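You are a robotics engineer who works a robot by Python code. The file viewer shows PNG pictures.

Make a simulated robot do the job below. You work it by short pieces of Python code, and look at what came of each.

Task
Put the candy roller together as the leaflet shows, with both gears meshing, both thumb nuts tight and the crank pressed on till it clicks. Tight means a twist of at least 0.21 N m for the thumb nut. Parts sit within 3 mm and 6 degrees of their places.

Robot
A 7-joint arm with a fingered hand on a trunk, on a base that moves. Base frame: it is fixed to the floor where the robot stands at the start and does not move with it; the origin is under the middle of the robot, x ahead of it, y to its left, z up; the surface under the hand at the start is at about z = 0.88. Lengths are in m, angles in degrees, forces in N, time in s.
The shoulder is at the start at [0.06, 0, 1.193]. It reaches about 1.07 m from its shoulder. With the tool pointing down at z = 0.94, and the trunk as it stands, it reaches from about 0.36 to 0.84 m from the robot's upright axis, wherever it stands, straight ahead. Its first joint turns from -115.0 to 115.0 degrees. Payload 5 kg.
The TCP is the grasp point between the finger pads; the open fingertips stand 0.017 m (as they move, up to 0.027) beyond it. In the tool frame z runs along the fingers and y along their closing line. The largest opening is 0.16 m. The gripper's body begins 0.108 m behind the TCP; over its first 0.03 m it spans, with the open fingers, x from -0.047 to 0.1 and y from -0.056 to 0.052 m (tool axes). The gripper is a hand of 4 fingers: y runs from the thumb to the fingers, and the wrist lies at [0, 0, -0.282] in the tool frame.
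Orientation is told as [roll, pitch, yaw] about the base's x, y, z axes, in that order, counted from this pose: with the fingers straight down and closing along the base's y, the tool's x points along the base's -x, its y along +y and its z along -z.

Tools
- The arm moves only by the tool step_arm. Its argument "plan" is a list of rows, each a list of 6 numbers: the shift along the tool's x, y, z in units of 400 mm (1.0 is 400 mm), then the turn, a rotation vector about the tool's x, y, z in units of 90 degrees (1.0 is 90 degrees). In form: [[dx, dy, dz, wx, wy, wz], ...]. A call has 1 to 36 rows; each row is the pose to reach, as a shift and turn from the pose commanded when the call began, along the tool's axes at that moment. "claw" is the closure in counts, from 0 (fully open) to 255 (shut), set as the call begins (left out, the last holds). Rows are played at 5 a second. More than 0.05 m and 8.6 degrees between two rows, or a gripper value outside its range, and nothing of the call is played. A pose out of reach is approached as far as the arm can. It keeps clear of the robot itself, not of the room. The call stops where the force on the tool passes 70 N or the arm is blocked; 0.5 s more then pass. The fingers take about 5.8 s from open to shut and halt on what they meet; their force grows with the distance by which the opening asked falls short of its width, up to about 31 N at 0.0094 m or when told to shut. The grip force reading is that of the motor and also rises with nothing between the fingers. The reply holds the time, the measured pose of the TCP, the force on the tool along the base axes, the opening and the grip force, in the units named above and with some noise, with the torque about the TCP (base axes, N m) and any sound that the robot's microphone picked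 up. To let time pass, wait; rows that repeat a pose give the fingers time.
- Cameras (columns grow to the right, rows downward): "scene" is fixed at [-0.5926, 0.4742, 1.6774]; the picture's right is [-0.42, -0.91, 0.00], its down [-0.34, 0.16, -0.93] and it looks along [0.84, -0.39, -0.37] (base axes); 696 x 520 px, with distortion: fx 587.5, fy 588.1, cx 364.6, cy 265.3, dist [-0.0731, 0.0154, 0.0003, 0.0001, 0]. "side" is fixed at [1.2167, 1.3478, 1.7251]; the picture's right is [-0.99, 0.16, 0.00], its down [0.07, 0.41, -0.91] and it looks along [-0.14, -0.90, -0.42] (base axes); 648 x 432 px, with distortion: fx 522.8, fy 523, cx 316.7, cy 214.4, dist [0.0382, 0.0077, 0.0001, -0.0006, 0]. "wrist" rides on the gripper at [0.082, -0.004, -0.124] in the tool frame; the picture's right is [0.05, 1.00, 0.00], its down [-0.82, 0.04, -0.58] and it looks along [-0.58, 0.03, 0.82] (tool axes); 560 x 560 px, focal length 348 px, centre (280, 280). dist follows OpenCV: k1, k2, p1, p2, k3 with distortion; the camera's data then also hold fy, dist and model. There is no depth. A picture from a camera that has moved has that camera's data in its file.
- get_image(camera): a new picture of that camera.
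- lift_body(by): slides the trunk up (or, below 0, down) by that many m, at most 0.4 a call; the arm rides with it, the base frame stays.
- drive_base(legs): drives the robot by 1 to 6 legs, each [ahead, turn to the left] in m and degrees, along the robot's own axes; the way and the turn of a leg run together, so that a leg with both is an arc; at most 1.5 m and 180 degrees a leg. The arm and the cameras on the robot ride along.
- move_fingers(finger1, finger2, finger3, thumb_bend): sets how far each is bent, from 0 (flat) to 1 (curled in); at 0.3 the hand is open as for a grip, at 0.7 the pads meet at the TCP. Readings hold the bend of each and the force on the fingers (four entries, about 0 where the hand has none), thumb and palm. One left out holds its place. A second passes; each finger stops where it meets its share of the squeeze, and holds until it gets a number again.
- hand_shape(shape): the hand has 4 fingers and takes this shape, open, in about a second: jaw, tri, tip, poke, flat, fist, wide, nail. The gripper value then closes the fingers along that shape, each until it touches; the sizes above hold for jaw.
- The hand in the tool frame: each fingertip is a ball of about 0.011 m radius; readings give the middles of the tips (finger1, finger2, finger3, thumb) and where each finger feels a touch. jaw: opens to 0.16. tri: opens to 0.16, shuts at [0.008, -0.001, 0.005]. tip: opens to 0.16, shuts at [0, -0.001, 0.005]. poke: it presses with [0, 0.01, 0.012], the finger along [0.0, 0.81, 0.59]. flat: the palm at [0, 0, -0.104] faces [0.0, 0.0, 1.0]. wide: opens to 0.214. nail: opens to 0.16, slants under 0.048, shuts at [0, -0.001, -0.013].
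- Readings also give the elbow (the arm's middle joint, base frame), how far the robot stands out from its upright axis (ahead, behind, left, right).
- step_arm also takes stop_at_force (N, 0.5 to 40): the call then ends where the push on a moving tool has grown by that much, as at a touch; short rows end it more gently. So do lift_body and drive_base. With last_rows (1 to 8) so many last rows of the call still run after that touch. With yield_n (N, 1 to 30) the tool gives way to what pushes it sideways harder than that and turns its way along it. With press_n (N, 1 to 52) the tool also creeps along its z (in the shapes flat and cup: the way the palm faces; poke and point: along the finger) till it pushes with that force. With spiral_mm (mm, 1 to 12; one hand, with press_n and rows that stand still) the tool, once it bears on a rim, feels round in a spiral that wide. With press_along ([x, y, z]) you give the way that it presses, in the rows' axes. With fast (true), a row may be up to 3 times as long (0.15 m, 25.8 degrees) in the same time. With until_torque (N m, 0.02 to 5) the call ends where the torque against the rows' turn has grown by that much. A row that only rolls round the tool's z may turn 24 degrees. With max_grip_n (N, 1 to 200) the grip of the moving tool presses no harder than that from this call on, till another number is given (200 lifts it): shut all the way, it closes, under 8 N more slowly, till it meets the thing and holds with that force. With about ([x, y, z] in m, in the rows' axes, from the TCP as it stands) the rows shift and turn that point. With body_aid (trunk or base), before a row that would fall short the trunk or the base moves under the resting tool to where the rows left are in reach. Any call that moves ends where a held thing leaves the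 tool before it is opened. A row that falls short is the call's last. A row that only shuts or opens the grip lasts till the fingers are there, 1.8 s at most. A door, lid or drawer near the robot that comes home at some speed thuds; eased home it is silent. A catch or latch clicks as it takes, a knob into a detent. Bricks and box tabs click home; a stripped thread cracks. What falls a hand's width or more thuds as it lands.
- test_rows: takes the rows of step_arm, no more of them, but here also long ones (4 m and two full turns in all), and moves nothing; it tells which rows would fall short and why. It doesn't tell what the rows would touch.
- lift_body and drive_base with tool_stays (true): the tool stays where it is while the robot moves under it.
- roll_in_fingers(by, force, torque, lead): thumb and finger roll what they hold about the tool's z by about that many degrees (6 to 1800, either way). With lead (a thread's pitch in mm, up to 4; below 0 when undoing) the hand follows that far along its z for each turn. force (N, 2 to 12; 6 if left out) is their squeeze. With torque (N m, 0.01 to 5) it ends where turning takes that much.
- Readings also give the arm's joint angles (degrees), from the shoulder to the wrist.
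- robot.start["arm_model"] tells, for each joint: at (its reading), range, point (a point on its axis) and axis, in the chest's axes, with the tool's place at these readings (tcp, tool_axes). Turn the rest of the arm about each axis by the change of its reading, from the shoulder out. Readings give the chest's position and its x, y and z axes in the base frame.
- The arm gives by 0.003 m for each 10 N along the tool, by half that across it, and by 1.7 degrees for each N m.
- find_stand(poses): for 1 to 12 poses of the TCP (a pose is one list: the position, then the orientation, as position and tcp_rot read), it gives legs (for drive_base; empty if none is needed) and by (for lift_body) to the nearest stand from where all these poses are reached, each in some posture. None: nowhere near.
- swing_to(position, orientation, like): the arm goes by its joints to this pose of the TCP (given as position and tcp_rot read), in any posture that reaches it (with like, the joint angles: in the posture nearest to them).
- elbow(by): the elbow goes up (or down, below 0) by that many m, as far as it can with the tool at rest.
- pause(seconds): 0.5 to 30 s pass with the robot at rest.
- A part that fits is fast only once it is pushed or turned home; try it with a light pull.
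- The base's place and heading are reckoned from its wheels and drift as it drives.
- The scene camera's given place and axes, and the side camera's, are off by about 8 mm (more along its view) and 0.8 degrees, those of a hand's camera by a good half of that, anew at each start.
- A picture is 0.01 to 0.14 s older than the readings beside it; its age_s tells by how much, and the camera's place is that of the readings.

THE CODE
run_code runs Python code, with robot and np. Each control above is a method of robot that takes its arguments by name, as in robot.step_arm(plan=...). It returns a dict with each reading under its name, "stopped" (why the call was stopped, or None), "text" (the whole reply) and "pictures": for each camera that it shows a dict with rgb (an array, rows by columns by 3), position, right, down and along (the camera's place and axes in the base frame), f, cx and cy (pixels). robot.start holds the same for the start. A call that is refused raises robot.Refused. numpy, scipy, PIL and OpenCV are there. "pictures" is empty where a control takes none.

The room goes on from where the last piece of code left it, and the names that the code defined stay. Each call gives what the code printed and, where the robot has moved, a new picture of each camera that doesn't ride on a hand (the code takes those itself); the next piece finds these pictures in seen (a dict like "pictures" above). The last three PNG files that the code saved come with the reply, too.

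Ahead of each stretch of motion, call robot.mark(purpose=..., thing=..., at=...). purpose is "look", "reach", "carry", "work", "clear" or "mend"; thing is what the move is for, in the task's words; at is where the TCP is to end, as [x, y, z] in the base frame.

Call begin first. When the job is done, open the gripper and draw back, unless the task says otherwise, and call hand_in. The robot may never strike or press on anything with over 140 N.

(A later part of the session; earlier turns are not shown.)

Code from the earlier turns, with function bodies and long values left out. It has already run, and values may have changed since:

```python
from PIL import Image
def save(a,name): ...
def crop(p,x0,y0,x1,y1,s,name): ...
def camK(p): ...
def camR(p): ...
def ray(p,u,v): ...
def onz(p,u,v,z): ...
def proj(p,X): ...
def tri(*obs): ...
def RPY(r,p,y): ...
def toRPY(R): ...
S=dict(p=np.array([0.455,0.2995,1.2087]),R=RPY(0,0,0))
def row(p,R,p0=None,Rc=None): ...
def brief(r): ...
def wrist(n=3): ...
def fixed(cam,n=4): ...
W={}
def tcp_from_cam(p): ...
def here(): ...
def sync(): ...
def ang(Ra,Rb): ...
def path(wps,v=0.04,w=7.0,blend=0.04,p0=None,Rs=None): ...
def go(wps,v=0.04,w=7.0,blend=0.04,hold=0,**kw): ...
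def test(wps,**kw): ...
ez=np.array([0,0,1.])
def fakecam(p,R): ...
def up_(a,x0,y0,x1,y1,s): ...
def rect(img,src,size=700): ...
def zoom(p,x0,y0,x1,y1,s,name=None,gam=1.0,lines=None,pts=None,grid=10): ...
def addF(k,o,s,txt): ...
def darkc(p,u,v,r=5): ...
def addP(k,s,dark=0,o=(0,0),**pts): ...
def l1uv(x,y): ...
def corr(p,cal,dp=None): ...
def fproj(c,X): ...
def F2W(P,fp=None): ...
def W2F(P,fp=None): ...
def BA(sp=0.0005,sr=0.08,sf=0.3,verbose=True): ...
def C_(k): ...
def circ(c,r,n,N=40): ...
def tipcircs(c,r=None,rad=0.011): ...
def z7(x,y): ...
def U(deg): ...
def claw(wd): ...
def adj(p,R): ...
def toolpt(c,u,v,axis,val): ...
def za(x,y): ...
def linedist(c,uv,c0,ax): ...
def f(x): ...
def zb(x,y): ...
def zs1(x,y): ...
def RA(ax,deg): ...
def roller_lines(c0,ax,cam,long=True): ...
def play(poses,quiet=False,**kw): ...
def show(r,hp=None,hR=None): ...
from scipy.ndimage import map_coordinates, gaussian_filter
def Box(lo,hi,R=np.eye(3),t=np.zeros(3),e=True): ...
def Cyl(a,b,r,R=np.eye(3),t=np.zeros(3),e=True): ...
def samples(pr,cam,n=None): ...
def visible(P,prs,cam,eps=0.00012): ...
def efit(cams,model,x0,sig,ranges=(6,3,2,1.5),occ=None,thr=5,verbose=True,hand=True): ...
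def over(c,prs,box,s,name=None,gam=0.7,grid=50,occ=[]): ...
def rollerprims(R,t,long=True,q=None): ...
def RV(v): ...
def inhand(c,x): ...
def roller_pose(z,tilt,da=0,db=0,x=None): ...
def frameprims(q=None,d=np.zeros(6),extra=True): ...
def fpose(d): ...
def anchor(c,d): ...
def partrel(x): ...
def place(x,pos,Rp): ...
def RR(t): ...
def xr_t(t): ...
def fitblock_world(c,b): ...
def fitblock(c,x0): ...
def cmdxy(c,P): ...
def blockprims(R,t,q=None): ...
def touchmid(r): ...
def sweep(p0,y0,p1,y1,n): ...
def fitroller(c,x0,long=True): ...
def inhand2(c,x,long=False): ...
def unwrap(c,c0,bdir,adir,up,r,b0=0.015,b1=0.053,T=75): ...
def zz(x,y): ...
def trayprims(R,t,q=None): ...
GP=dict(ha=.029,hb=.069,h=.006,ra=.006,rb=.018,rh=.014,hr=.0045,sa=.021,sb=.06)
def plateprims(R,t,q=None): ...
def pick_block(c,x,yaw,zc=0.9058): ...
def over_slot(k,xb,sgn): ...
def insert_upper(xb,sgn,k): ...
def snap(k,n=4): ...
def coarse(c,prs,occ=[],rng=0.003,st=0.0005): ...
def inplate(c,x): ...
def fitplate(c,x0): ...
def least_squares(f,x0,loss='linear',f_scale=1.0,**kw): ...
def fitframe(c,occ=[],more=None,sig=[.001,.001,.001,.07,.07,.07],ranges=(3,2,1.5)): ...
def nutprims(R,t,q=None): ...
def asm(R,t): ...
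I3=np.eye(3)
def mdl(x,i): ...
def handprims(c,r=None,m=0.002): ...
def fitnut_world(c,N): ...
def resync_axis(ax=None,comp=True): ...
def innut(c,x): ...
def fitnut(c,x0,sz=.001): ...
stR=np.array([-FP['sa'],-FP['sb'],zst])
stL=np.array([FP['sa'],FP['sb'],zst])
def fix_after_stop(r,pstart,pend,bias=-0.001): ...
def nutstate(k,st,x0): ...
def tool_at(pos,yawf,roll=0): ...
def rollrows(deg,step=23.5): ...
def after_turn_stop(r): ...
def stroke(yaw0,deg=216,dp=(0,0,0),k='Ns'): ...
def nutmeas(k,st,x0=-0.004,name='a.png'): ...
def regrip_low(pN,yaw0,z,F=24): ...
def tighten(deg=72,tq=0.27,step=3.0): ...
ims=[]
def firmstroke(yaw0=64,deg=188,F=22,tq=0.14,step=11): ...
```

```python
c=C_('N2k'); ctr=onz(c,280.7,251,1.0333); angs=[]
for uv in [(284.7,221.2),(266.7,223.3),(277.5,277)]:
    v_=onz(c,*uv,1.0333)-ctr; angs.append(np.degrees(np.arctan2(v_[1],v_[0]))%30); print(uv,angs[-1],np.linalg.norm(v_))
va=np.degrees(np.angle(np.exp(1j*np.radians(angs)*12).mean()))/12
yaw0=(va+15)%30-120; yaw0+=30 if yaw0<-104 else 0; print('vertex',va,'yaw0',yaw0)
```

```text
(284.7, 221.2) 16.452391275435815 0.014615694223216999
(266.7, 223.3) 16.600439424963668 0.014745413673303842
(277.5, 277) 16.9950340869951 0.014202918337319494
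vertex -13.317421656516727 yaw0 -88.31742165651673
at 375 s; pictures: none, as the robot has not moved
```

```python
print(GP)
S['R']=RPY(0,0,toRPY(S['R'])[2])
yaw0=-116.5; fw=toRPY(S['R'])[2]-yaw0
Rn=RPY(4.5,0,yaw0); p=np.array([0.6908,0.0656,1.0356])
r=play([(S['p'].copy(),S['R'])]+rollrows(fw)+[(p,Rn)],claw=claw(0.035))
r=play([(p,Rn)]*2,claw=255,max_grip_n=24)
c,y=nutmeas('N2l',stL,x0=-0.004)
_=zoom(c,0,0,560,560,1.6,'b.png',gam=.7,grid=50)
```

```text
{'ha': np.float64(0.029116298904244872), 'hb': np.float64(0.07215635404941537), 'h': 0.008, 'ra': 0.0066, 'rb': np.float64(0.01918703913261627), 'rh': np.float64(0.014395030560345771), 'hr': 0.0047, 'sa': 0.021, 'sb': 0.06}
t 377.6 stop None | cmd [0.6908 0.0656 1.0356] cam-cmd [-0.1  0.3  0.4] read-cmd [ 1.1 -0.6 -0.5] [   4.6   -0.4 -116.8] F [0.6, -0.5, -0.2] T [-0.03, 0.03, 0.0] w 0.0358 gf 0.0 [0.0, 0.0, 0.0, 0.0, 0.0, 0.0] J [-42, 30, -42, 105, 6, 58, 2]
t 379.2 stop None | cmd [0.6908 0.0656 1.0356] cam-cmd [-0.2 -0.5 -0.1] read-cmd [-1.4 -2.3 -1.7] [   4.6   -0.4 -116.7] F [-1.7, -2.3, 0.7] T [-0.05, -0.02, -0.01] w 0.0225 gf 18.7 [0.1, 15.4, 0.0, 0.0, 12.4, 0.1] J [-42, 30, -42, 105, 6, 58, 2]
   >> ['mean force: [-0.03, -0.82, 1.24]', 'touch: [-, [0.0005, 0.0148, 0.0068], -, [0.0026, -0.0131, 0.0048]]']
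fit [0.00088, 0.0004, -0.00044, 0.0259, 0.00244, 0.20038] sd [4e-05, 8e-05, 0.00012, 0.04371, 0.03361, 0.03351] n [769] med 0.16
nut top [0.0216 0.0603 1.0333] stud stands out 4.02 nut in tool [0.0031 0.0008 0.0021]
at 379 s; pictures: scene, side, a.png, b.png
```

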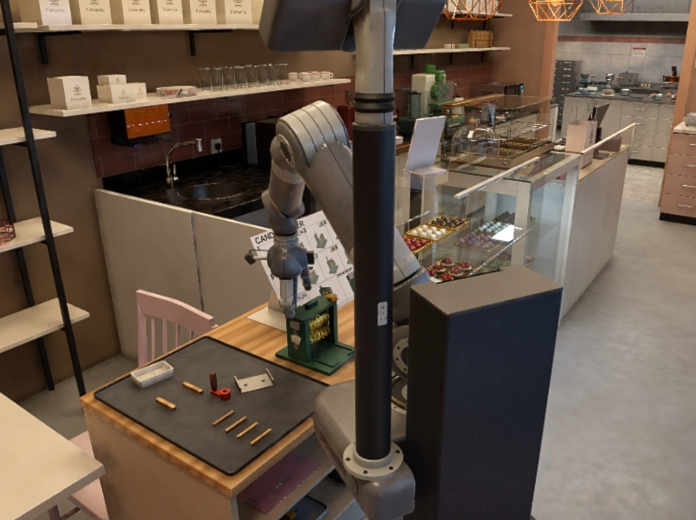

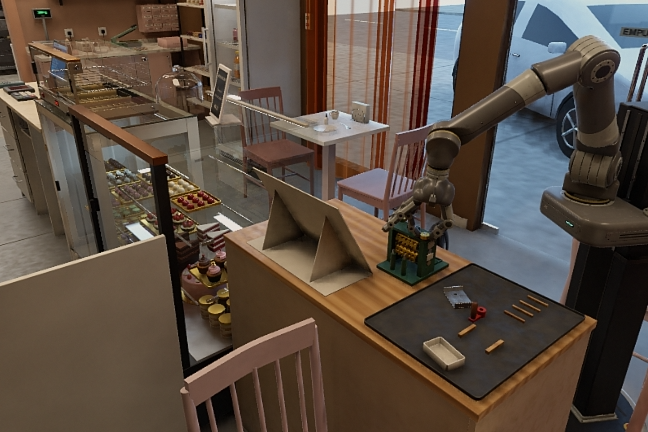

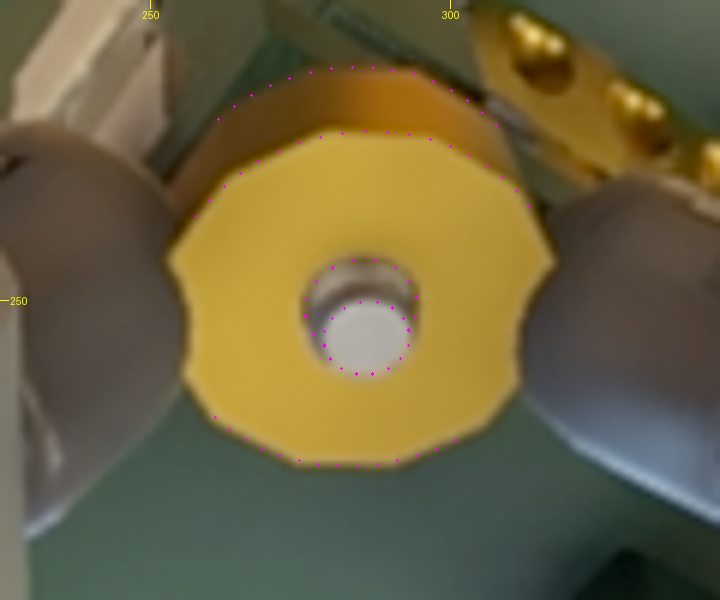

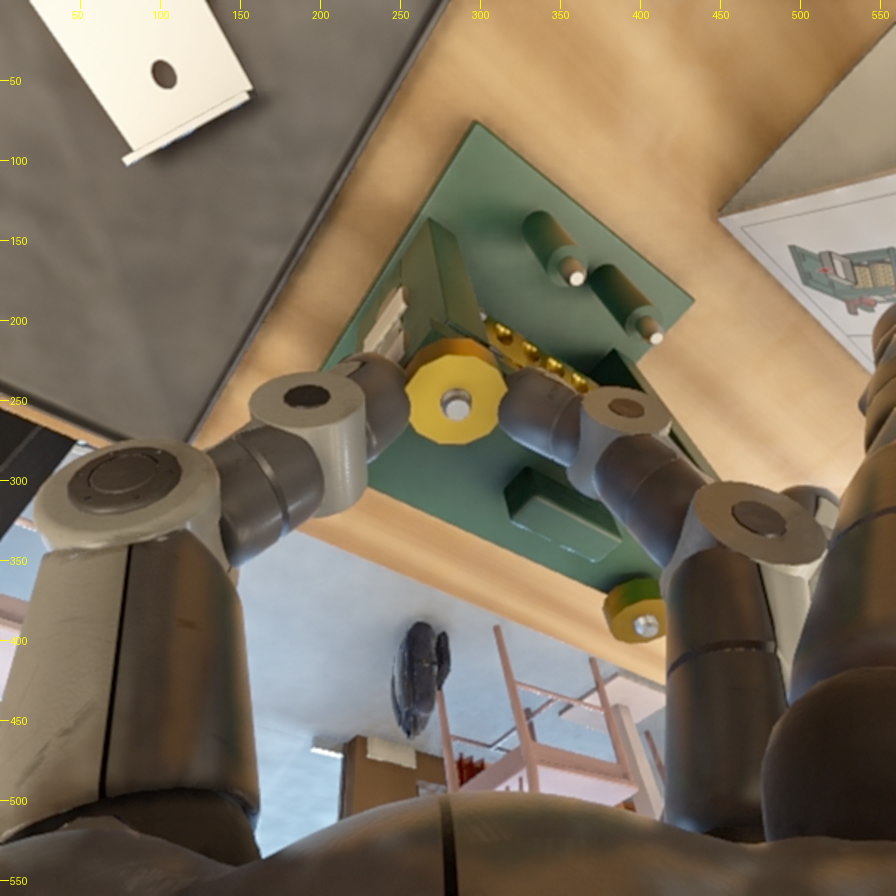

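```python
pc=S['p']+S['R']@np.array([0.0028,0.0005,0.002]); p_=S['p'].copy(); R_=S['R'].copy(); y0=toRPY(R_)[2]
def turnposes(ts): return [(pc+RA(ez,-t)@(p_-pc),RA(ez,-t)@R_) for t in ts]
r=play(turnposes([0,1]+list(np.arange(3,21.1,2))),until_torque=0.3)
if r['stopped']: S['R']=RA(ez,toRPY(here()[1])[2]-y0)@R_
c,y=nutmeas('N2m',stL,x0=-0.004)
Image.fromarray(np.hstack([zoom(C_(k),235,200,335,300,5,gam=.8) for k in ('N2l','N2m')])).save('a.png')
```

```text
t 383.0 stop None | cmd [0.6901 0.0664 1.0356] cam-cmd [-2.7 -2.3 -0.3] read-cmd [-1.9 -2.4 -1.3] [   4.8   -0.2 -137. ] F [-3.9, -2.4, 1.8] T [-0.02, 0.01, 0.16] w 0.0218 gf 24.0 [0.0, 23.1, 0.0, 0.1, 22.3, 0.1] J [-47, 32, -48, 105, 9, 61, 19]
   >> ['touch: [-, [0.0015, 0.014, 0.006], -, [-0.0004, -0.0129, 0.0039]]']
fit [0.00046, 0.00031, -0.00135, -0.04951, 0.02113, -0.01535] sd [5e-05, 8e-05, 0.00015, 0.04129, 0.03742, 0.03247] n [798] med 0.19
nut top [0.021 0.06  1.034] stud stands out 4.16 nut in tool [0.0047 0.001  0.0023]
at 383 s; pictures: scene, side, a.png
```

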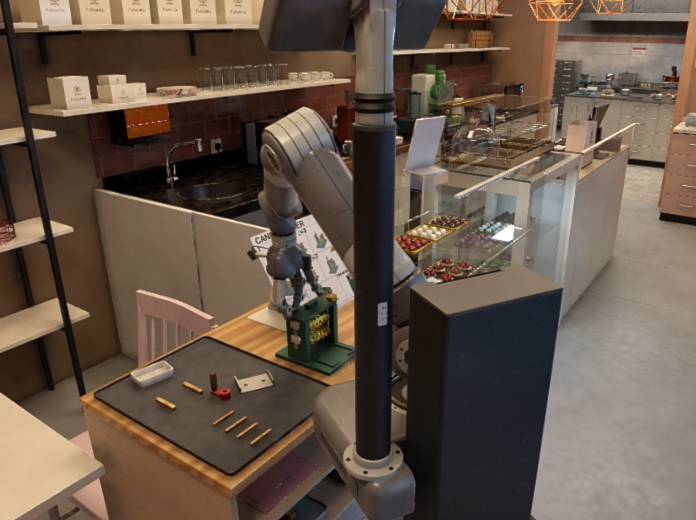

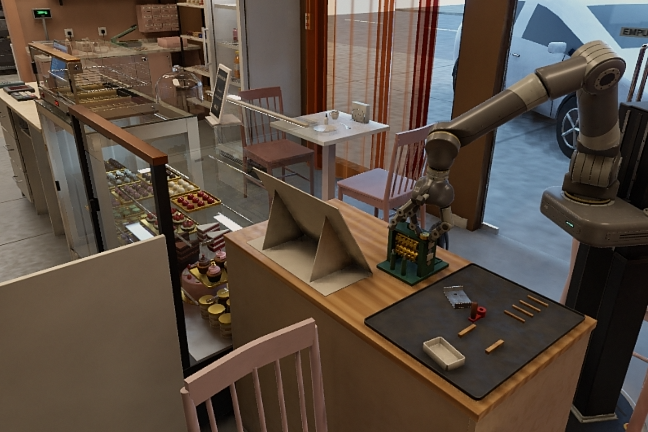

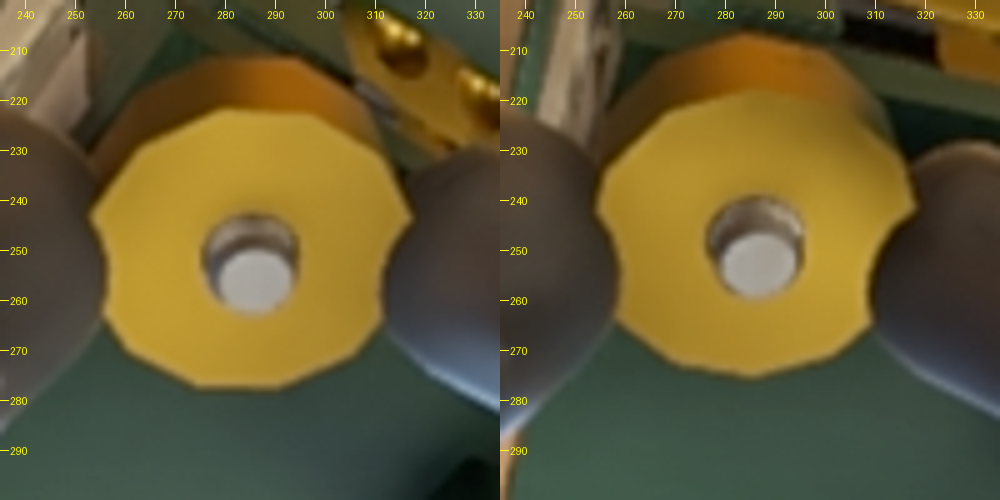

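```python
def nutangle(k,ctr_uv=None,z=1.0333,y=None):
    c=C_(k); im=gaussian_filter(c['rgb'][...,0].astype(float)+c['rgb'][...,1],0.6); best=None
    xx=efit([c],lambda x,i:nutprims(I3,x),F2W(stL+[0,0,-.0035])+[.0007,.0005,0],[.003,.003,.0003],ranges=(5,3,2,1.5),verbose=False)
    th=np.radians(np.arange(0,360,2.)); rr=np.arange(.0125,.0156,.00005)
    P=xx+np.stack([np.cos(th)[:,None]*rr,np.sin(th)[:,None]*rr,np.zeros((len(th),len(rr)))],-1); q=fproj(c,P.reshape(-1,3))-.5
    I=map_coordinates(im,[q[:,1],q[:,0]],order=3).reshape(len(th),-1); e=rr[np.gradient(I,axis=1).argmin(1)]
    dirs=np.c_[np.cos(th),np.sin(th),0*th]@c['R']; ok=np.abs(dirs[:,0])>0.6
    A=np.c_[np.cos(12*th),np.sin(12*th),np.ones(len(th)),np.cos(th),np.sin(th),np.cos(2*th),np.sin(2*th)][ok]; s=np.linalg.lstsq(A,e[ok],rcond=None)[0]
    return (np.degrees(np.arctan2(s[1],s[0]))/12)%30,np.hypot(s[0],s[1]),xx,c['R'].T@(xx-c['tcp'])
for k in ['N2j','N2k','N2l','N2m']: print(k,nutangle(k))
```

```text
N2j (np.float64(13.306156226682996), np.float64(0.0001814875682089737), array([0.6923, 0.0672, 1.0334]), array([ 0.001 , -0.0004,  0.0042]))
N2k (np.float64(16.880855539989454), np.float64(0.00018759467851083765), array([0.6917, 0.0663, 1.0333]), array([ 0.0003, -0.001 ,  0.0071]))
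N2l (np.float64(17.080135822331677), np.float64(0.00020013742669603354), array([0.6926, 0.0672, 1.0333]), array([0.0033, 0.0008, 0.0018]))
N2m (np.float64(15.621841723497388), np.float64(0.00011334064797991088), array([0.6921, 0.0668, 1.0332]), array([0.005 , 0.0008, 0.0016]))
at 383 s; pictures: none, as the robot has not moved
```

```python
robot.mark(purpose='mend',thing='left thumb nut',at=[0.692,0.067,1.0357])
Rn=RPY(4.5,0,-115); p=np.array([0.6923,0.0670,1.0333])-Rn@np.array([0,-0.0008,0.0024])-[0.0005,-0.0001,0]; p[2]=1.0355
r=play([(S['p'].copy(),S['R'])]+path([(p,Rn)],w=8),claw=claw(0.035))
c=snap('N2n'); print(nutangle('N2n')); print(r['fingertips']); _=zoom(c,215,190,355,310,5,'a.png',gam=.8)
```

```text
t 386.0 stop None | cmd [0.6924 0.0668 1.0355] cam-cmd [-0.1  0.5 -1.3] read-cmd [-0.2 -0.3 -2.1] [   4.6   -0.4 -115.2] F [0.5, -0.6, -0.4] T [0.0, 0.01, -0.01] w 0.0358 gf 0.0 [0.0, 0.1, 0.0, 0.0, 0.0, 0.0] J [-42, 30, -42, 105, 6, 59, 0]
(np.float64(16.493597921329595), np.float64(0.00017629157303308767), array([0.6925, 0.0668, 1.0332]), array([0.    , 0.0002, 0.0012]))
[[0.0294, 0.1241, -0.015], [-0.0002, 0.028, 0.0061], [-0.0298, 0.1241, -0.0149], [0.0, -0.0299, 0.0043]]
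at 386 s; pictures: scene, side, a.png
```

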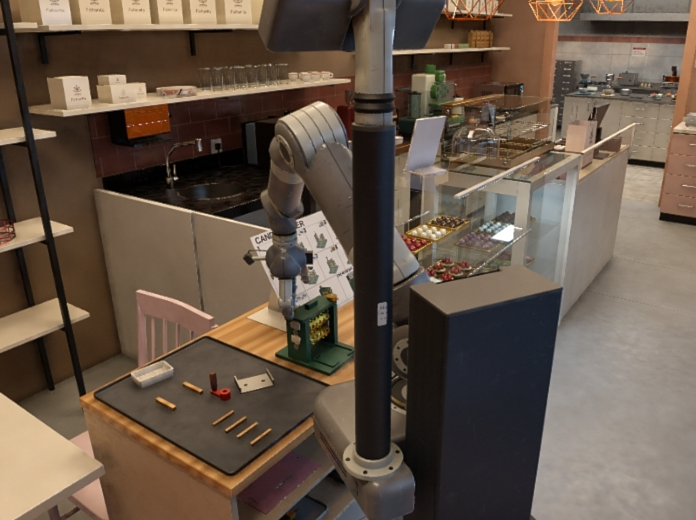

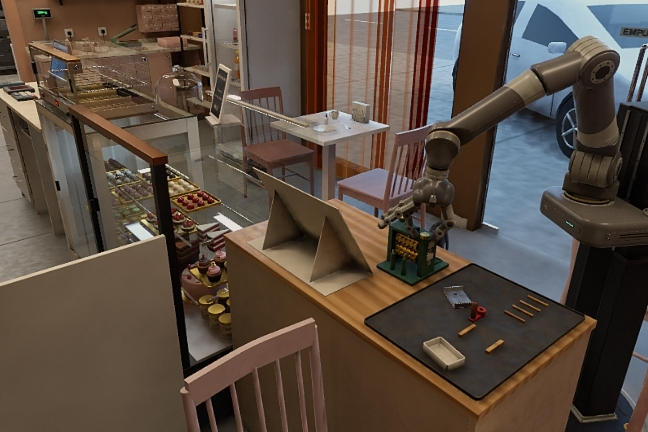

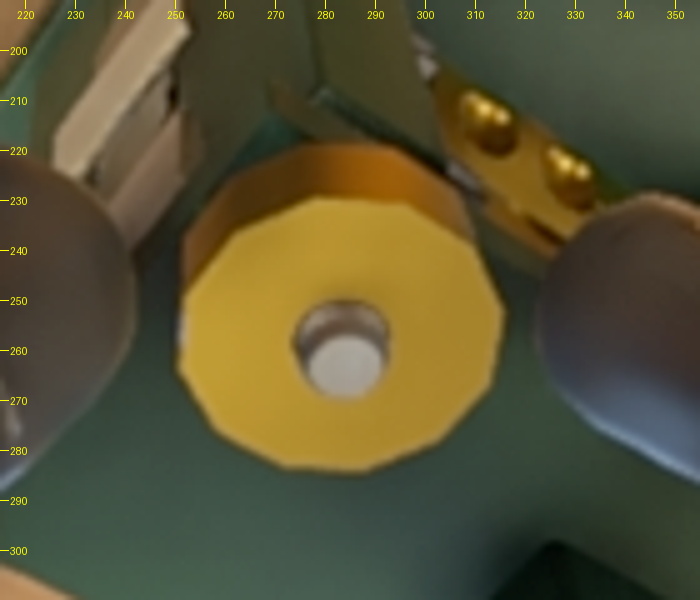

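```python
robot.mark(purpose='work',thing='left thumb nut',at=S['p'].tolist())
p=S['p']+S['R']@np.array([0,0.0009,0])
r=play([(p,S['R'])]*4,claw=255,max_grip_n=30)
c=snap('N2o'); na=nutangle('N2o'); print(na)
if abs(na[3][0])<0.0015:
    r=tighten(deg=21,tq=0.31,step=3.0)
    c=snap('N2p'); print(nutangle('N2p'))
    Image.fromarray(np.hstack([zoom(C_(k),235,200,335,300,5,gam=.8) for k in ('N2o','N2p')])).save('a.png')
```

```text
t 387.9 stop None | cmd [0.6932 0.0665 1.0356] cam-cmd [-0.6  3.3 -2.1] read-cmd [-1.4  1.9 -2.3] [   4.7   -0.  -114.8] F [2.0, 6.5, 0.7] T [0.06, -0.22, 0.23] w 0.0234 gf 28.9 [0.0, 26.2, 0.0, 0.1, 24.1, 0.0] J [-42, 30, -41, 105, 7, 58, 0]
   >> ['mean force: [1.6, 6.67, -0.12]', 'touch: [-, [-0.0051, 0.016, 0.0122], -, [-0.0028, -0.0142, 0.0038]]']
(np.float64(17.180239942616574), np.float64(0.00020439514365847627), array([0.6913, 0.0664, 1.0333]), array([-0.0028,  0.0003,  0.0001]))
at 388 s; pictures: scene, side
```

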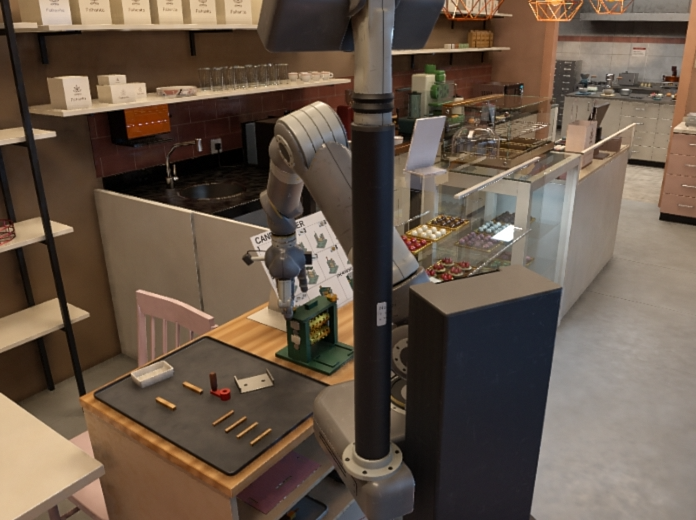

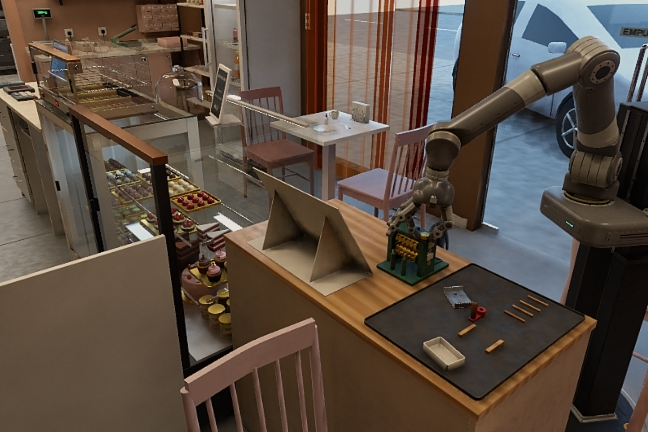

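```python
Image.fromarray(np.hstack([zoom(C_(k),215,190,355,310,4,gam=.8) for k in ('N2n','N2o','nRchk3')])).save('a.png')
for k in ('N2l','N2n','N2o','nRchk','nRchk3'):
    c=C_(k); d=fitframe(c,nutprims(I3,F2W(stL+[0,0,-.004])),more=asm); Rf,tf=fpose(d); rr=W[k]['r']
    print(k,'tcp in frame',Rf.T@(c['tcp']-tf),'finger',Rf.T@(c['tcp']+c['R']@rr['fingertips'][1]-tf),'thumb',Rf.T@(c['tcp']+c['R']@rr['fingertips'][3]-tf),'spare',Rf.T@(c['tcp']+c['R']@rr['fingertips'][2]-tf),rr.get('touch'))
print(S['r']['text'])
```

```text
fit [0.00088, 0.0004, -0.00044, 0.0259, 0.00244, 0.20038] sd [4e-05, 8e-05, 0.00012, 0.04371, 0.03361, 0.03351] n [769] med 0.16
N2l tcp in frame [0.0184 0.0595 1.0354] finger [0.0303 0.0406 1.0322] thumb [0.0071 0.0796 1.0295] spare [ 0.0492 -0.0489  1.0465] [None, [0.0005, 0.0148, 0.0068], None, [0.0026, -0.0131, 0.0048]]
fit [0.0011, 0.00027, -0.00045, -0.10403, 0.06389, 0.12286] sd [3e-05, 7e-05, 8e-05, 0.03962, 0.03025, 0.03359] n [855] med 0.17
N2n tcp in frame [0.021  0.0606 1.0349] finger [0.0363 0.0366 1.0311] thumb [0.005  0.0853 1.0282] spare [ 0.0627 -0.0584  1.0599] None
fit [-0.00046, -0.00017, -0.00066, -0.04082, 0.04846, 0.1273] sd [4e-05, 8e-05, 0.0001, 0.0406, 0.03196, 0.03549] n [732] med 0.18
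N2o tcp in frame [0.0237 0.0621 1.0341] finger [0.0343 0.045  1.0294] thumb [0.0115 0.0808 1.0298] spare [ 0.0562 -0.0414  1.0417] [None, [-0.0051, 0.016, 0.0122], None, [-0.0028, -0.0142, 0.0038]]
fit [-0.00095, 0.00014, 0.00106, -0.06423, -0.08899, -0.08273] sd [6e-05, 4e-05, 0.00012, 0.0319, 0.03088, 0.04072] n [454] med 0.17
nRchk tcp in frame [-0.0212 -0.0614  1.0344] finger [-0.0009 -0.0587  1.0302] thumb [-0.0433 -0.0644  1.0299] spare [ 0.0772 -0.0782  1.0376] [None, [-0.0008, 0.0127, 0.005], None, [0.0009, -0.0124, 0.0038]]
fit [-0.00012, 0.00048, 0.00099, -0.02639, -0.07413, 0.07193] sd [4e-05, 3e-05, 0.0001, 0.02998, 0.0269, 0.03675] n [528] med 0.17
nRchk3 tcp in frame [-0.0216 -0.0614  1.0346] finger [-0.0003 -0.0614  1.0302] thumb [-0.0439 -0.0616  1.03  ] spare [ 0.0738 -0.0907  1.0377] [None, [-0.0011, 0.0136, 0.0054], None, [0.0018, -0.0125, 0.003]]
time_s: 387.9
position: [0.6918, 0.0684, 1.0333]
tcp_rot: [4.7, -0.1, -114.7]
ft_force: [2.0, 6.5, 0.7]
mean force: [1.6, 6.67, -0.12]
ft_torque: [0.06, -0.22, 0.23]
grip_width: 0.0234
finger_force: 28.9
shape: tip
bend: [0.26, 0.65, 0.19, 0.64]
finger forces: [0.0, 26.2, 0.0, 0.1, 24.1, 0.0]
fingertips: [[0.0302, 0.096, 0.0042], [-0.0006, 0.0196, 0.0063], [-0.0298, 0.1045, 0.0009], [0.0001, -0.0227, 0.0025]]
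touch: [-, [-0.0051, 0.016, 0.0122], -, [-0.0028, -0.0142, 0.0038]]
joint angles: [-41.5, 29.7, -41.4, 105.1, 6.7, 58.0, -0.2]
elbow: [0.3357, 0.1232, 1.5148]
joints allow a turn about the tool's z of: [260.0, -200.0]
trunk travel left (down, up): [-0.802, 0.188]
robot x, y, heading: [0.0929, -0.0023, 0.1]
stands out: [0.716, 0.302, 0.345, 0.345]
chest position: [0.0949, 0.0009, 1.192]
chest axes: [[1.0, 0.0008, -0.0003], [-0.0008, 1.0, -0.0008], [0.0003, 0.0008, 1.0]]
at 388 s; pictures: a.png
```

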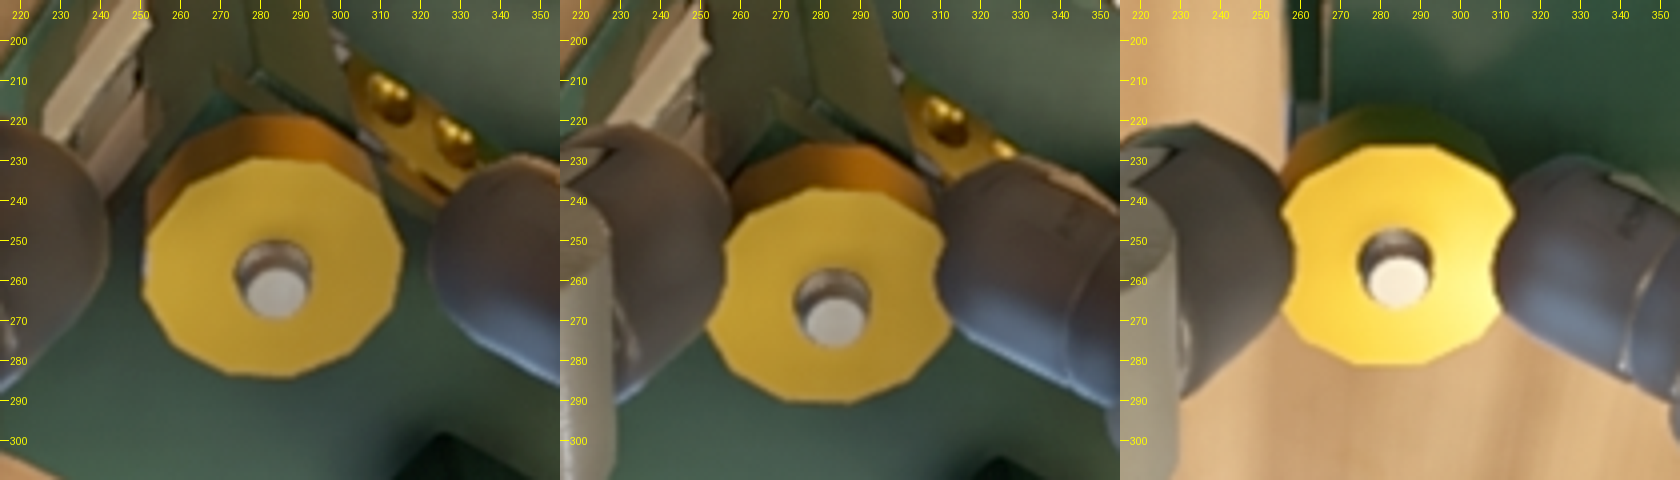

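```python
robot.mark(purpose='mend',thing='left thumb nut',at=[0.6928,0.0665,1.037])
Rn=RPY(5,0,-116); p=np.array([0.6928,0.0665,1.037])
r=play([(S['p'].copy(),S['R']),(p,Rn)],claw=claw(0.034))
def state(k):
    c=snap(k); d=fitframe(c,nutprims(I3,F2W(stL+[0,0,-.004])),more=asm); Rf,tf=fpose(d); rr=W[k]['r']
    print(k,'tcp in frame',Rf.T@(c['tcp']-tf),'finger',Rf.T@(c['tcp']+c['R']@rr['fingertips'][1]-tf),'thumb',Rf.T@(c['tcp']+c['R']@rr['fingertips'][3]-tf)); na=nutangle(k); print(na); return na
na=state('N2q')
```

```text
t 390.8 stop None | cmd [0.6928 0.0665 1.037 ] cam-cmd [-1.4  0.9 -1.2] read-cmd [ 0.   0.2 -2.1] [   4.8   -0.5 -116. ] F [0.3, -0.3, 0.4] T [0.03, 0.03, 0.03] w 0.0342 gf 0.0 [0.0, 0.0, 0.0, 0.0, 0.0, 0.0] J [-42, 30, -42, 105, 6, 58, 1]
fit [0.00055, 0.00087, 3e-05, -0.0998, 0.06335, 0.12494] sd [4e-05, 7e-05, 9e-05, 0.03812, 0.03074, 0.03434] n [829] med 0.17
N2q tcp in frame [0.0212 0.0597 1.036 ] finger [0.0363 0.0368 1.0324] thumb [0.0059 0.084  1.0292]
(np.float64(17.078745482486745), np.float64(0.00019679969826520816), array([0.6921, 0.0671, 1.0334]), array([ 0.0001, -0.0006,  0.0025]))
at 391 s; pictures: scene, side
```

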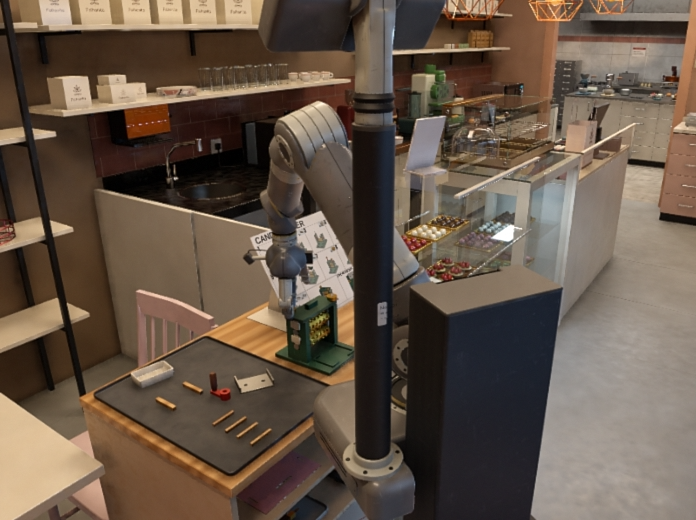

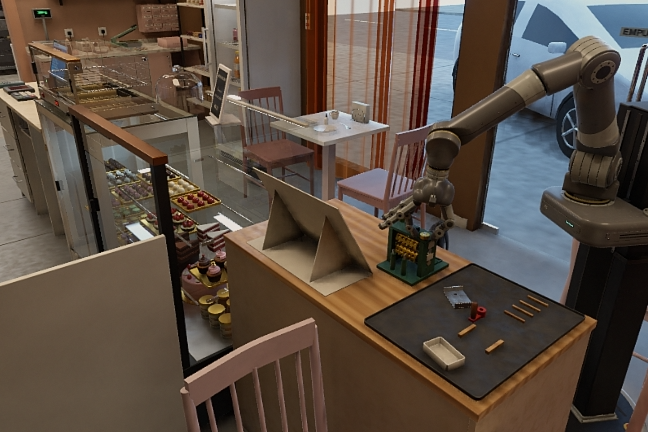

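```python
robot.mark(purpose='work',thing='left thumb nut',at=S['p'].tolist())
r=play([(S['p'].copy(),S['R'])]*3,claw=255,max_grip_n=27)
na=state('N2r'); pHold=S['p'].copy()
if abs(na[3][0])<0.0016 and abs(r['ft_torque'][2])<0.08:
    r=tighten(deg=21,tq=0.31,step=3.0)
    na=state('N2s')
    Image.fromarray(np.hstack([zoom(C_(k),235,200,335,300,5,gam=.8) for k in ('N2r','N2s')])).save('a.png')
```

```text
t 393.2 stop None | cmd [0.6928 0.0665 1.037 ] cam-cmd [-0.2  0.6 -2.6] read-cmd [-0.4  0.2 -2.3] [   4.9   -0.4 -115.7] F [0.7, 1.4, -0.3] T [0.01, 0.0, 0.04] w 0.0246 gf 27.1 [0.1, 23.2, 0.0, 0.0, 23.6, 0.1] J [-42, 30, -42, 105, 6, 58, 1]
   >> ['mean force: [0.42, 0.6, 0.28]', 'touch: [-, [-0.0008, 0.0128, 0.0052], -, [-0.0002, -0.0153, 0.0039]]']
fit [0.00095, 0.00049, 0.00011, -0.03586, 0.07337, 0.18233] sd [4e-05, 8e-05, 0.00011, 0.04337, 0.03401, 0.03506] n [724] med 0.17
N2r tcp in frame [0.0213 0.06   1.0353] finger [0.0321 0.0429 1.0309] thumb [0.0092 0.0805 1.0303]
(np.float64(17.44634801392766), np.float64(0.00020778178794187045), array([0.6923, 0.0668, 1.0334]), array([-0.0001, -0.0004,  0.0019]))
t 395.0 stop None | cmd [0.6928 0.0665 1.037 ] cam-cmd [-0.8 -0.4 -2. ] read-cmd [-0.7 -0.9 -2.4] [   5.1   -0.1 -137. ] F [-0.2, 0.5, 0.0] T [0.04, 0.08, 0.11] w 0.0234 gf 26.1 [0.0, 22.6, 0.1, 0.1, 22.6, 0.0] J [-46, 32, -47, 104, 8, 61, 20]
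   >> ['touch: [-, [0.0, 0.0117, 0.0048], -, [-0.0007, -0.0141, 0.0043]]']
fit [0.00111, 0.00074, 0.0, -0.06311, 0.06516, 0.167] sd [5e-05, 8e-05, 0.00017, 0.04285, 0.03844, 0.03307] n [752] med 0.16
N2s tcp in frame [0.0204 0.0595 1.0356] finger [0.0245 0.04   1.0315] thumb [0.0158 0.0815 1.0304]
(np.float64(16.853711178237376), np.float64(0.0001827052396295601), array([0.6925, 0.067 , 1.0334]), array([ 0.0008, -0.0007,  0.0021]))
at 395 s; pictures: scene, side, a.png
```

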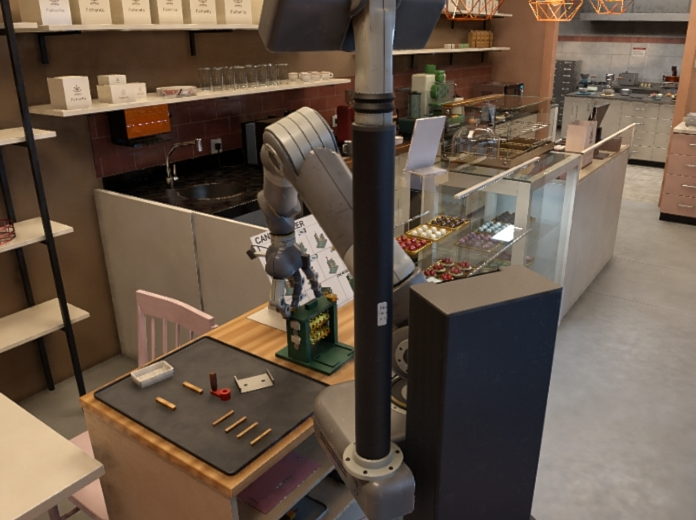

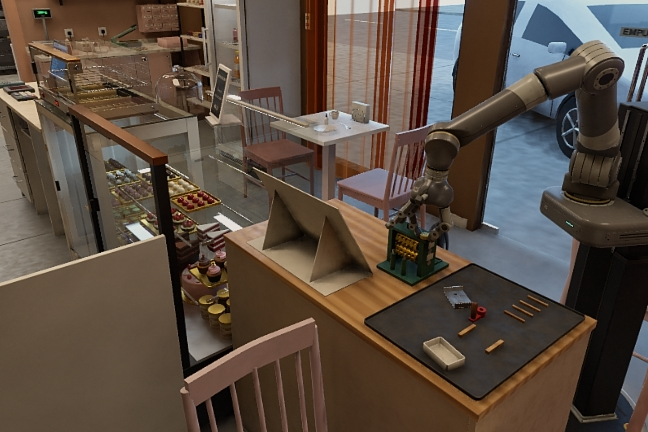

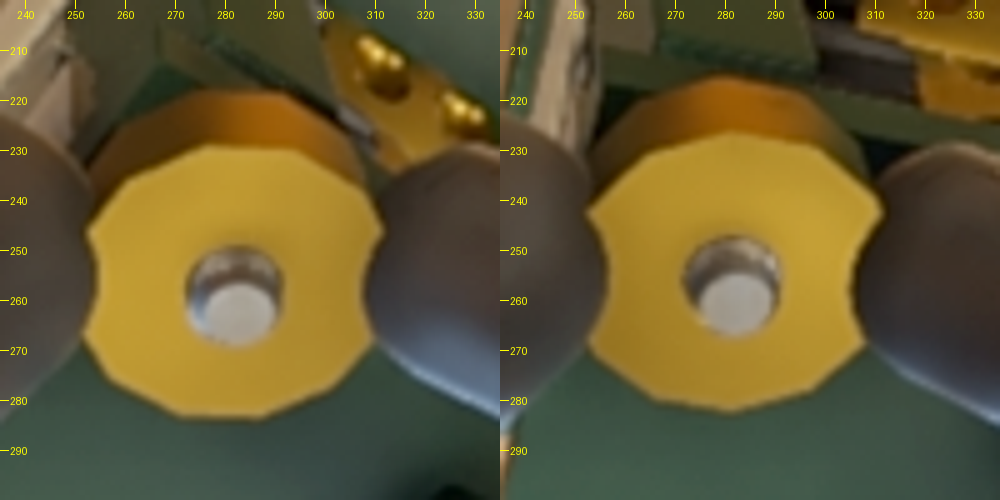

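```python
def nutangle(k,st=None):
    st=stL if st is None else st
    c=C_(k); im=gaussian_filter(c['rgb'][...,0].astype(float)+c['rgb'][...,1],0.6)
    xx=efit([c],lambda x,i:nutprims(I3,x),F2W(st+[0,0,-.0035])+([.0007,.0005,0] if st is stL else [0,0,0]),[.003,.003,.0003],ranges=(5,3,2,1.5),verbose=False)
    th=np.radians(np.arange(0,360,2.)); rr=np.arange(.0125,.0156,.00005)
    P=xx+np.stack([np.cos(th)[:,None]*rr,np.sin(th)[:,None]*rr,np.zeros((len(th),len(rr)))],-1); q=fproj(c,P.reshape(-1,3))-.5
    I=map_coordinates(im,[q[:,1],q[:,0]],order=3).reshape(len(th),-1); e=rr[np.gradient(I,axis=1).argmin(1)]
    dirs=np.c_[np.cos(th),np.sin(th),0*th]@c['R']; ok=np.abs(dirs[:,0])>0.6
    A=np.c_[np.cos(12*th),np.sin(12*th),np.ones(len(th)),np.cos(th),np.sin(th),np.cos(2*th),np.sin(2*th)][ok]; s=np.linalg.lstsq(A,e[ok],rcond=None)[0]
    return round(float((np.degrees(np.arctan2(s[1],s[0]))/12)%30),1),round(float(np.hypot(s[0],s[1])),5),xx,c['R'].T@(xx-c['tcp'])
for k in ['N1h','Ns','N1i','N1j','N1k','nRchk','nRchk2','nRchk3']:
    try: rr=W[k]['r']; print(k,toRPY(C_(k)['R']).round(1),rr['ft_torque'],rr['finger_force'],rr['grip_width'],nutangle(k,stR),rr['fingertips'][1],rr['fingertips'][3],rr.get('touch'))
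    except Exception as e: print(k,e)
for k in ['N2j','N2k','N2l','N2m','N2n','N2o','N2q','N2r','N2s']:
    rr=W[k]['r']; print(k,toRPY(C_(k)['R']).round(1),rr['ft_torque'],rr['finger_force'],rr['grip_width'],nutangle(k),rr['fingertips'][1],rr['fingertips'][3],rr.get('touch'))
```

```text
N1h [ -0.1  -0.1 101.8] [-0.01, 0.02, 0.05] 7.3 0.0231 (16.3, 0.00018, array([ 0.7185, -0.0577,  1.0334]), array([0.0005, 0.0001, 0.0055])) [-0.0001, 0.0215, 0.0051] [0.0003, -0.0225, 0.0044] [None, [-0.0002, 0.0136, 0.006], None, [-0.0008, -0.013, 0.0043]]
Ns [ -0.2   0.3 101.6] [0.0, -0.05, 0.03] 8.3 0.0239 (25.8, 0.00021, array([ 0.7192, -0.0594,  1.0331]), array([0.0024, 0.0005, 0.0053])) [-0.0003, 0.022, 0.0056] [0.0002, -0.0224, 0.0036] [None, [0.0017, 0.0138, 0.0062], None, [-0.0013, -0.0128, 0.0063]]
N1i [ -0.2   0.3 101.6] [0.0, -0.05, 0.03] 8.3 0.0239 (25.8, 0.00021, array([ 0.7192, -0.0594,  1.0331]), array([0.0024, 0.0005, 0.0053])) [-0.0003, 0.022, 0.0056] [0.0002, -0.0224, 0.0036] [None, [0.0017, 0.0138, 0.0062], None, [-0.0013, -0.0128, 0.0063]]
N1j [  4.2   0.1 -42.1] [-0.03, 0.01, 0.01] 23.8 0.0225 (26.1, 0.00017, array([ 0.7183, -0.0575,  1.0333]), array([0.0005, 0.0003, 0.0023])) [0.0001, 0.0201, 0.0057] [-0.0003, -0.0226, 0.0029] [None, [0.0002, 0.0135, 0.0046], None, [-0.0001, -0.0129, 0.0035]]
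N1k [  4.3   0.1 -51.3] [0.01, 0.05, 0.25] 24.2 0.0225 (22.2, 0.00019, array([ 0.7182, -0.0581,  1.0333]), array([0.0009, 0.0003, 0.0023])) [0.0001, 0.0201, 0.0057] [-0.0003, -0.0226, 0.0029] [None, [-0.0008, 0.0127, 0.005], None, [0.0009, -0.0124, 0.0038]]
nRchk [  4.3   0.1 -51.3] [0.01, 0.05, 0.25] 24.2 0.0225 (22.3, 0.00019, array([ 0.7182, -0.0581,  1.0333]), array([0.0009, 0.0003, 0.0023])) [0.0001, 0.0201, 0.0057] [-0.0003, -0.0226, 0.0029] [None, [-0.0008, 0.0127, 0.005], None, [0.0009, -0.0124, 0.0038]]
nRchk2 [  4.4   0.  -53.8] [0.02, 0.01, 0.22] 24.3 0.0225 (20.3, 0.00019, array([ 0.7189, -0.0581,  1.0333]), array([0.001 , 0.0003, 0.0023])) [0.0001, 0.0201, 0.0057] [-0.0003, -0.0226, 0.0029] [None, [-0.0012, 0.0132, 0.0052], None, [0.0009, -0.0121, 0.0039]]
nRchk3 [  4.2  -0.  -58.5] [0.0, -0.02, 0.32] 23.8 0.0225 (18.2, 0.0002, array([ 0.7191, -0.058 ,  1.0333]), array([0.001 , 0.0003, 0.0023])) [0.0001, 0.0209, 0.0059] [-0.0003, -0.0226, 0.0029] [None, [-0.0011, 0.0136, 0.0054], None, [0.0018, -0.0125, 0.003]]
N2j [   0.1   -0.  -124.8] [-0.02, -0.03, 0.01] 22.2 0.0218 (13.3, 0.00018, array([0.6923, 0.0672, 1.0334]), array([ 0.001 , -0.0004,  0.0042])) [-0.0005, 0.0196, 0.006] [-0.0003, -0.0234, 0.0027] [None, [0.0008, 0.0126, 0.006], None, [-0.0012, -0.0129, 0.0039]]
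N2k [ -0.6   0.  -10.5] [-0.08, -0.01, 0.18] 24.2 0.0228 (16.9, 0.00019, array([0.6917, 0.0663, 1.0333]), array([ 0.0003, -0.001 ,  0.0071])) [-0.0003, 0.0188, 0.0054] [0.0003, -0.0232, 0.0037] [None, [-0.0005, 0.0117, 0.0051], None, [0.0001, -0.0141, 0.0066]]
N2l [   4.6   -0.4 -116.7] [-0.05, -0.02, -0.01] 18.7 0.0225 (17.1, 0.0002, array([0.6926, 0.0672, 1.0333]), array([0.0033, 0.0008, 0.0018])) [0.0003, 0.022, 0.005] [0.0008, -0.0234, 0.004] [None, [0.0005, 0.0148, 0.0068], None, [0.0026, -0.0131, 0.0048]]
N2m [   4.8   -0.2 -137. ] [-0.02, 0.01, 0.16] 24.0 0.0218 (15.6, 0.00011, array([0.6921, 0.0668, 1.0332]), array([0.005 , 0.0008, 0.0016])) [-0.0002, 0.0213, 0.0053] [0.0005, -0.022, 0.0038] [None, [0.0015, 0.014, 0.006], None, [-0.0004, -0.0129, 0.0039]]
N2n [   4.6   -0.4 -115.2] [0.0, 0.01, -0.01] 0.0 0.0358 (16.5, 0.00018, array([0.6925, 0.0668, 1.0332]), array([0.    , 0.0002, 0.0012])) [-0.0002, 0.028, 0.0061] [0.0, -0.0299, 0.0043] None
N2o [   4.7   -0.  -114.8] [0.06, -0.22, 0.23] 28.9 0.0234 (17.2, 0.0002, array([0.6913, 0.0664, 1.0333]), array([-0.0028,  0.0003,  0.0001])) [-0.0006, 0.0196, 0.0063] [0.0001, -0.0227, 0.0025] [None, [-0.0051, 0.016, 0.0122], None, [-0.0028, -0.0142, 0.0038]]
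N2q [   4.8   -0.5 -116. ] [0.03, 0.03, 0.03] 0.0 0.0342 (17.1, 0.0002, array([0.6921, 0.0671, 1.0334]), array([ 0.0001, -0.0006,  0.0025])) [0.0006, 0.027, 0.0059] [0.0, -0.0292, 0.0043] None
N2r [   4.9   -0.4 -115.7] [0.01, 0.0, 0.04] 27.1 0.0246 (17.4, 0.00021, array([0.6923, 0.0668, 1.0334]), array([-0.0001, -0.0004,  0.0019])) [-0.0001, 0.0198, 0.0061] [0.0007, -0.0241, 0.0029] [None, [-0.0008, 0.0128, 0.0052], None, [-0.0002, -0.0153, 0.0039]]
N2s [   5.1   -0.1 -137. ] [0.04, 0.08, 0.11] 26.1 0.0234 (16.9, 0.00018, array([0.6925, 0.067 , 1.0334]), array([ 0.0008, -0.0007,  0.0021])) [0.0003, 0.0195, 0.0058] [-0.0003, -0.0229, 0.0032] [None, [0.0, 0.0117, 0.0048], None, [-0.0007, -0.0141, 0.0043]]
at 395 s; pictures: none, as the robot has not moved
```

```python
Rn=RPY(5,0,-113); p=pHold+[0,0.0001,0]
r=play([(S['p'].copy(),S['R'])]+path([(p,Rn)],w=8),claw=claw(0.034))
r=play([(p,Rn)]*3,claw=255,max_grip_n=30)
na=state('N2t')
if abs(na[3][0])<0.0016 and abs(r['ft_torque'][2])<0.09:
    r=play([(p,RA(ez,-t)@Rn) for t in (2.5,5.5,8.5,11,11)],until_torque=0.42)
    na=state('N2u')
    Image.fromarray(np.hstack([zoom(C_(k),235,200,335,300,5,gam=.8) for k in ('N2t','N2u')])).save('a.png')
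```

```text
t 398.1 stop None | cmd [0.6928 0.0666 1.037 ] cam-cmd [-0.6  0.1 -2.2] read-cmd [-0.2 -0.4 -2.7] [   5.1   -0.3 -113.5] F [0.5, -0.3, -0.9] T [-0.04, -0.01, -0.01] w 0.0352 gf 0.1 [0.1, 0.1, 0.0, 0.0, 0.0, 0.1] J [-41, 29, -40, 106, 6, 57, 0]
t 399.8 stop None | cmd [0.6928 0.0666 1.037 ] cam-cmd [-0.4  1.7 -3.1] read-cmd [-0.6 -0.2 -3. ] [   5.2   -0.3 -112.9] F [1.2, 2.4, 0.1] T [0.02, 0.01, 0.1] w 0.0245 gf 30.3 [0.1, 25.7, 0.0, 0.0, 25.3, 0.1] J [-41, 29, -40, 106, 6, 57, -1]
   >> ['mean force: [0.5, 0.59, -0.07]', 'touch: [-, [-0.002, 0.0133, 0.0057], -, [-0.0002, -0.0142, 0.0038]]']
fit [0.00096, 0.00042, -0.00075, 0.01996, 0.07285, 0.11212] sd [4e-05, 8e-05, 9e-05, 0.04352, 0.03168, 0.03491] n [780] med 0.16
N2t tcp in frame [0.0214 0.0608 1.0347] finger [0.0329 0.0441 1.0314] thumb [0.0082 0.0794 1.0295]
(16.9, 0.00019, array([0.6924, 0.0673, 1.0332]), array([-0.    ,  0.0001,  0.0008]))
at 400 s; pictures: scene, side
```

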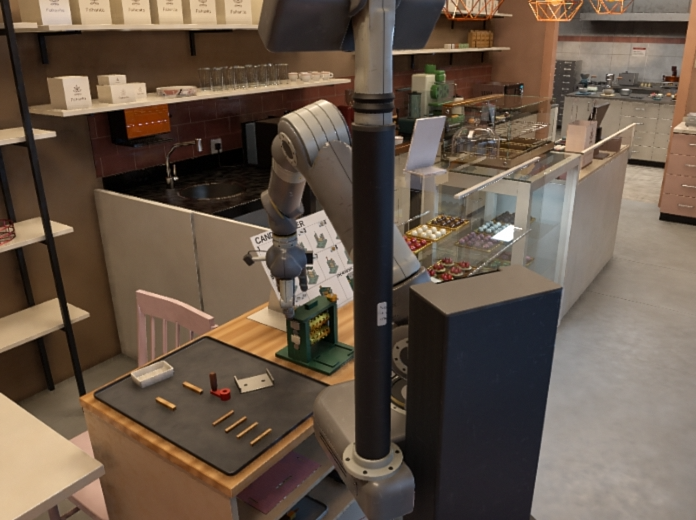

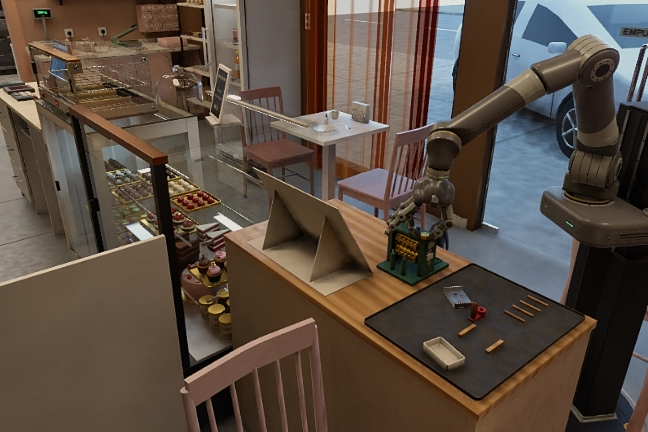

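```python
r=play([(p+[0,0,.0003],RA(ez,-t)@Rn) for t in (2.5,5,7.5,9,9)],until_torque=0.36)
na=state('N2u')
Image.fromarray(np.hstack([zoom(C_(k),235,200,335,300,5,gam=.8) for k in ('N2t','N2u')])).save('a.png')
```

```text
t 400.9 stop None | cmd [0.6928 0.0666 1.0373] cam-cmd [ 0.3  1.8 -1.9] read-cmd [-0.2  1.8 -2.8] [   4.9   -0.2 -122. ] F [2.1, 3.5, 0.6] T [0.05, -0.01, 0.11] w 0.0245 gf 29.4 [0.0, 25.7, 0.0, 0.1, 22.6, 0.0] J [-42, 30, -42, 105, 6, 58, 7]
   >> ['touch: [-, [-0.002, 0.0132, 0.0052], -, [-0.0025, -0.0148, 0.0043]]']
fit [6e-05, -0.00026, -0.00072, -0.02957, 0.059, 0.06569] sd [5e-05, 0.0001, 0.00016, 0.04635, 0.03604, 0.03554] n [719] med 0.18
N2u tcp in frame [0.0231 0.061  1.0365] finger [0.0319 0.0427 1.0331] thumb [0.0131 0.0814 1.0314]
(15.7, 0.00018, array([0.6917, 0.0665, 1.0335]), array([-0.0017, -0.0005,  0.0022]))
at 401 s; pictures: scene, side, a.png
```

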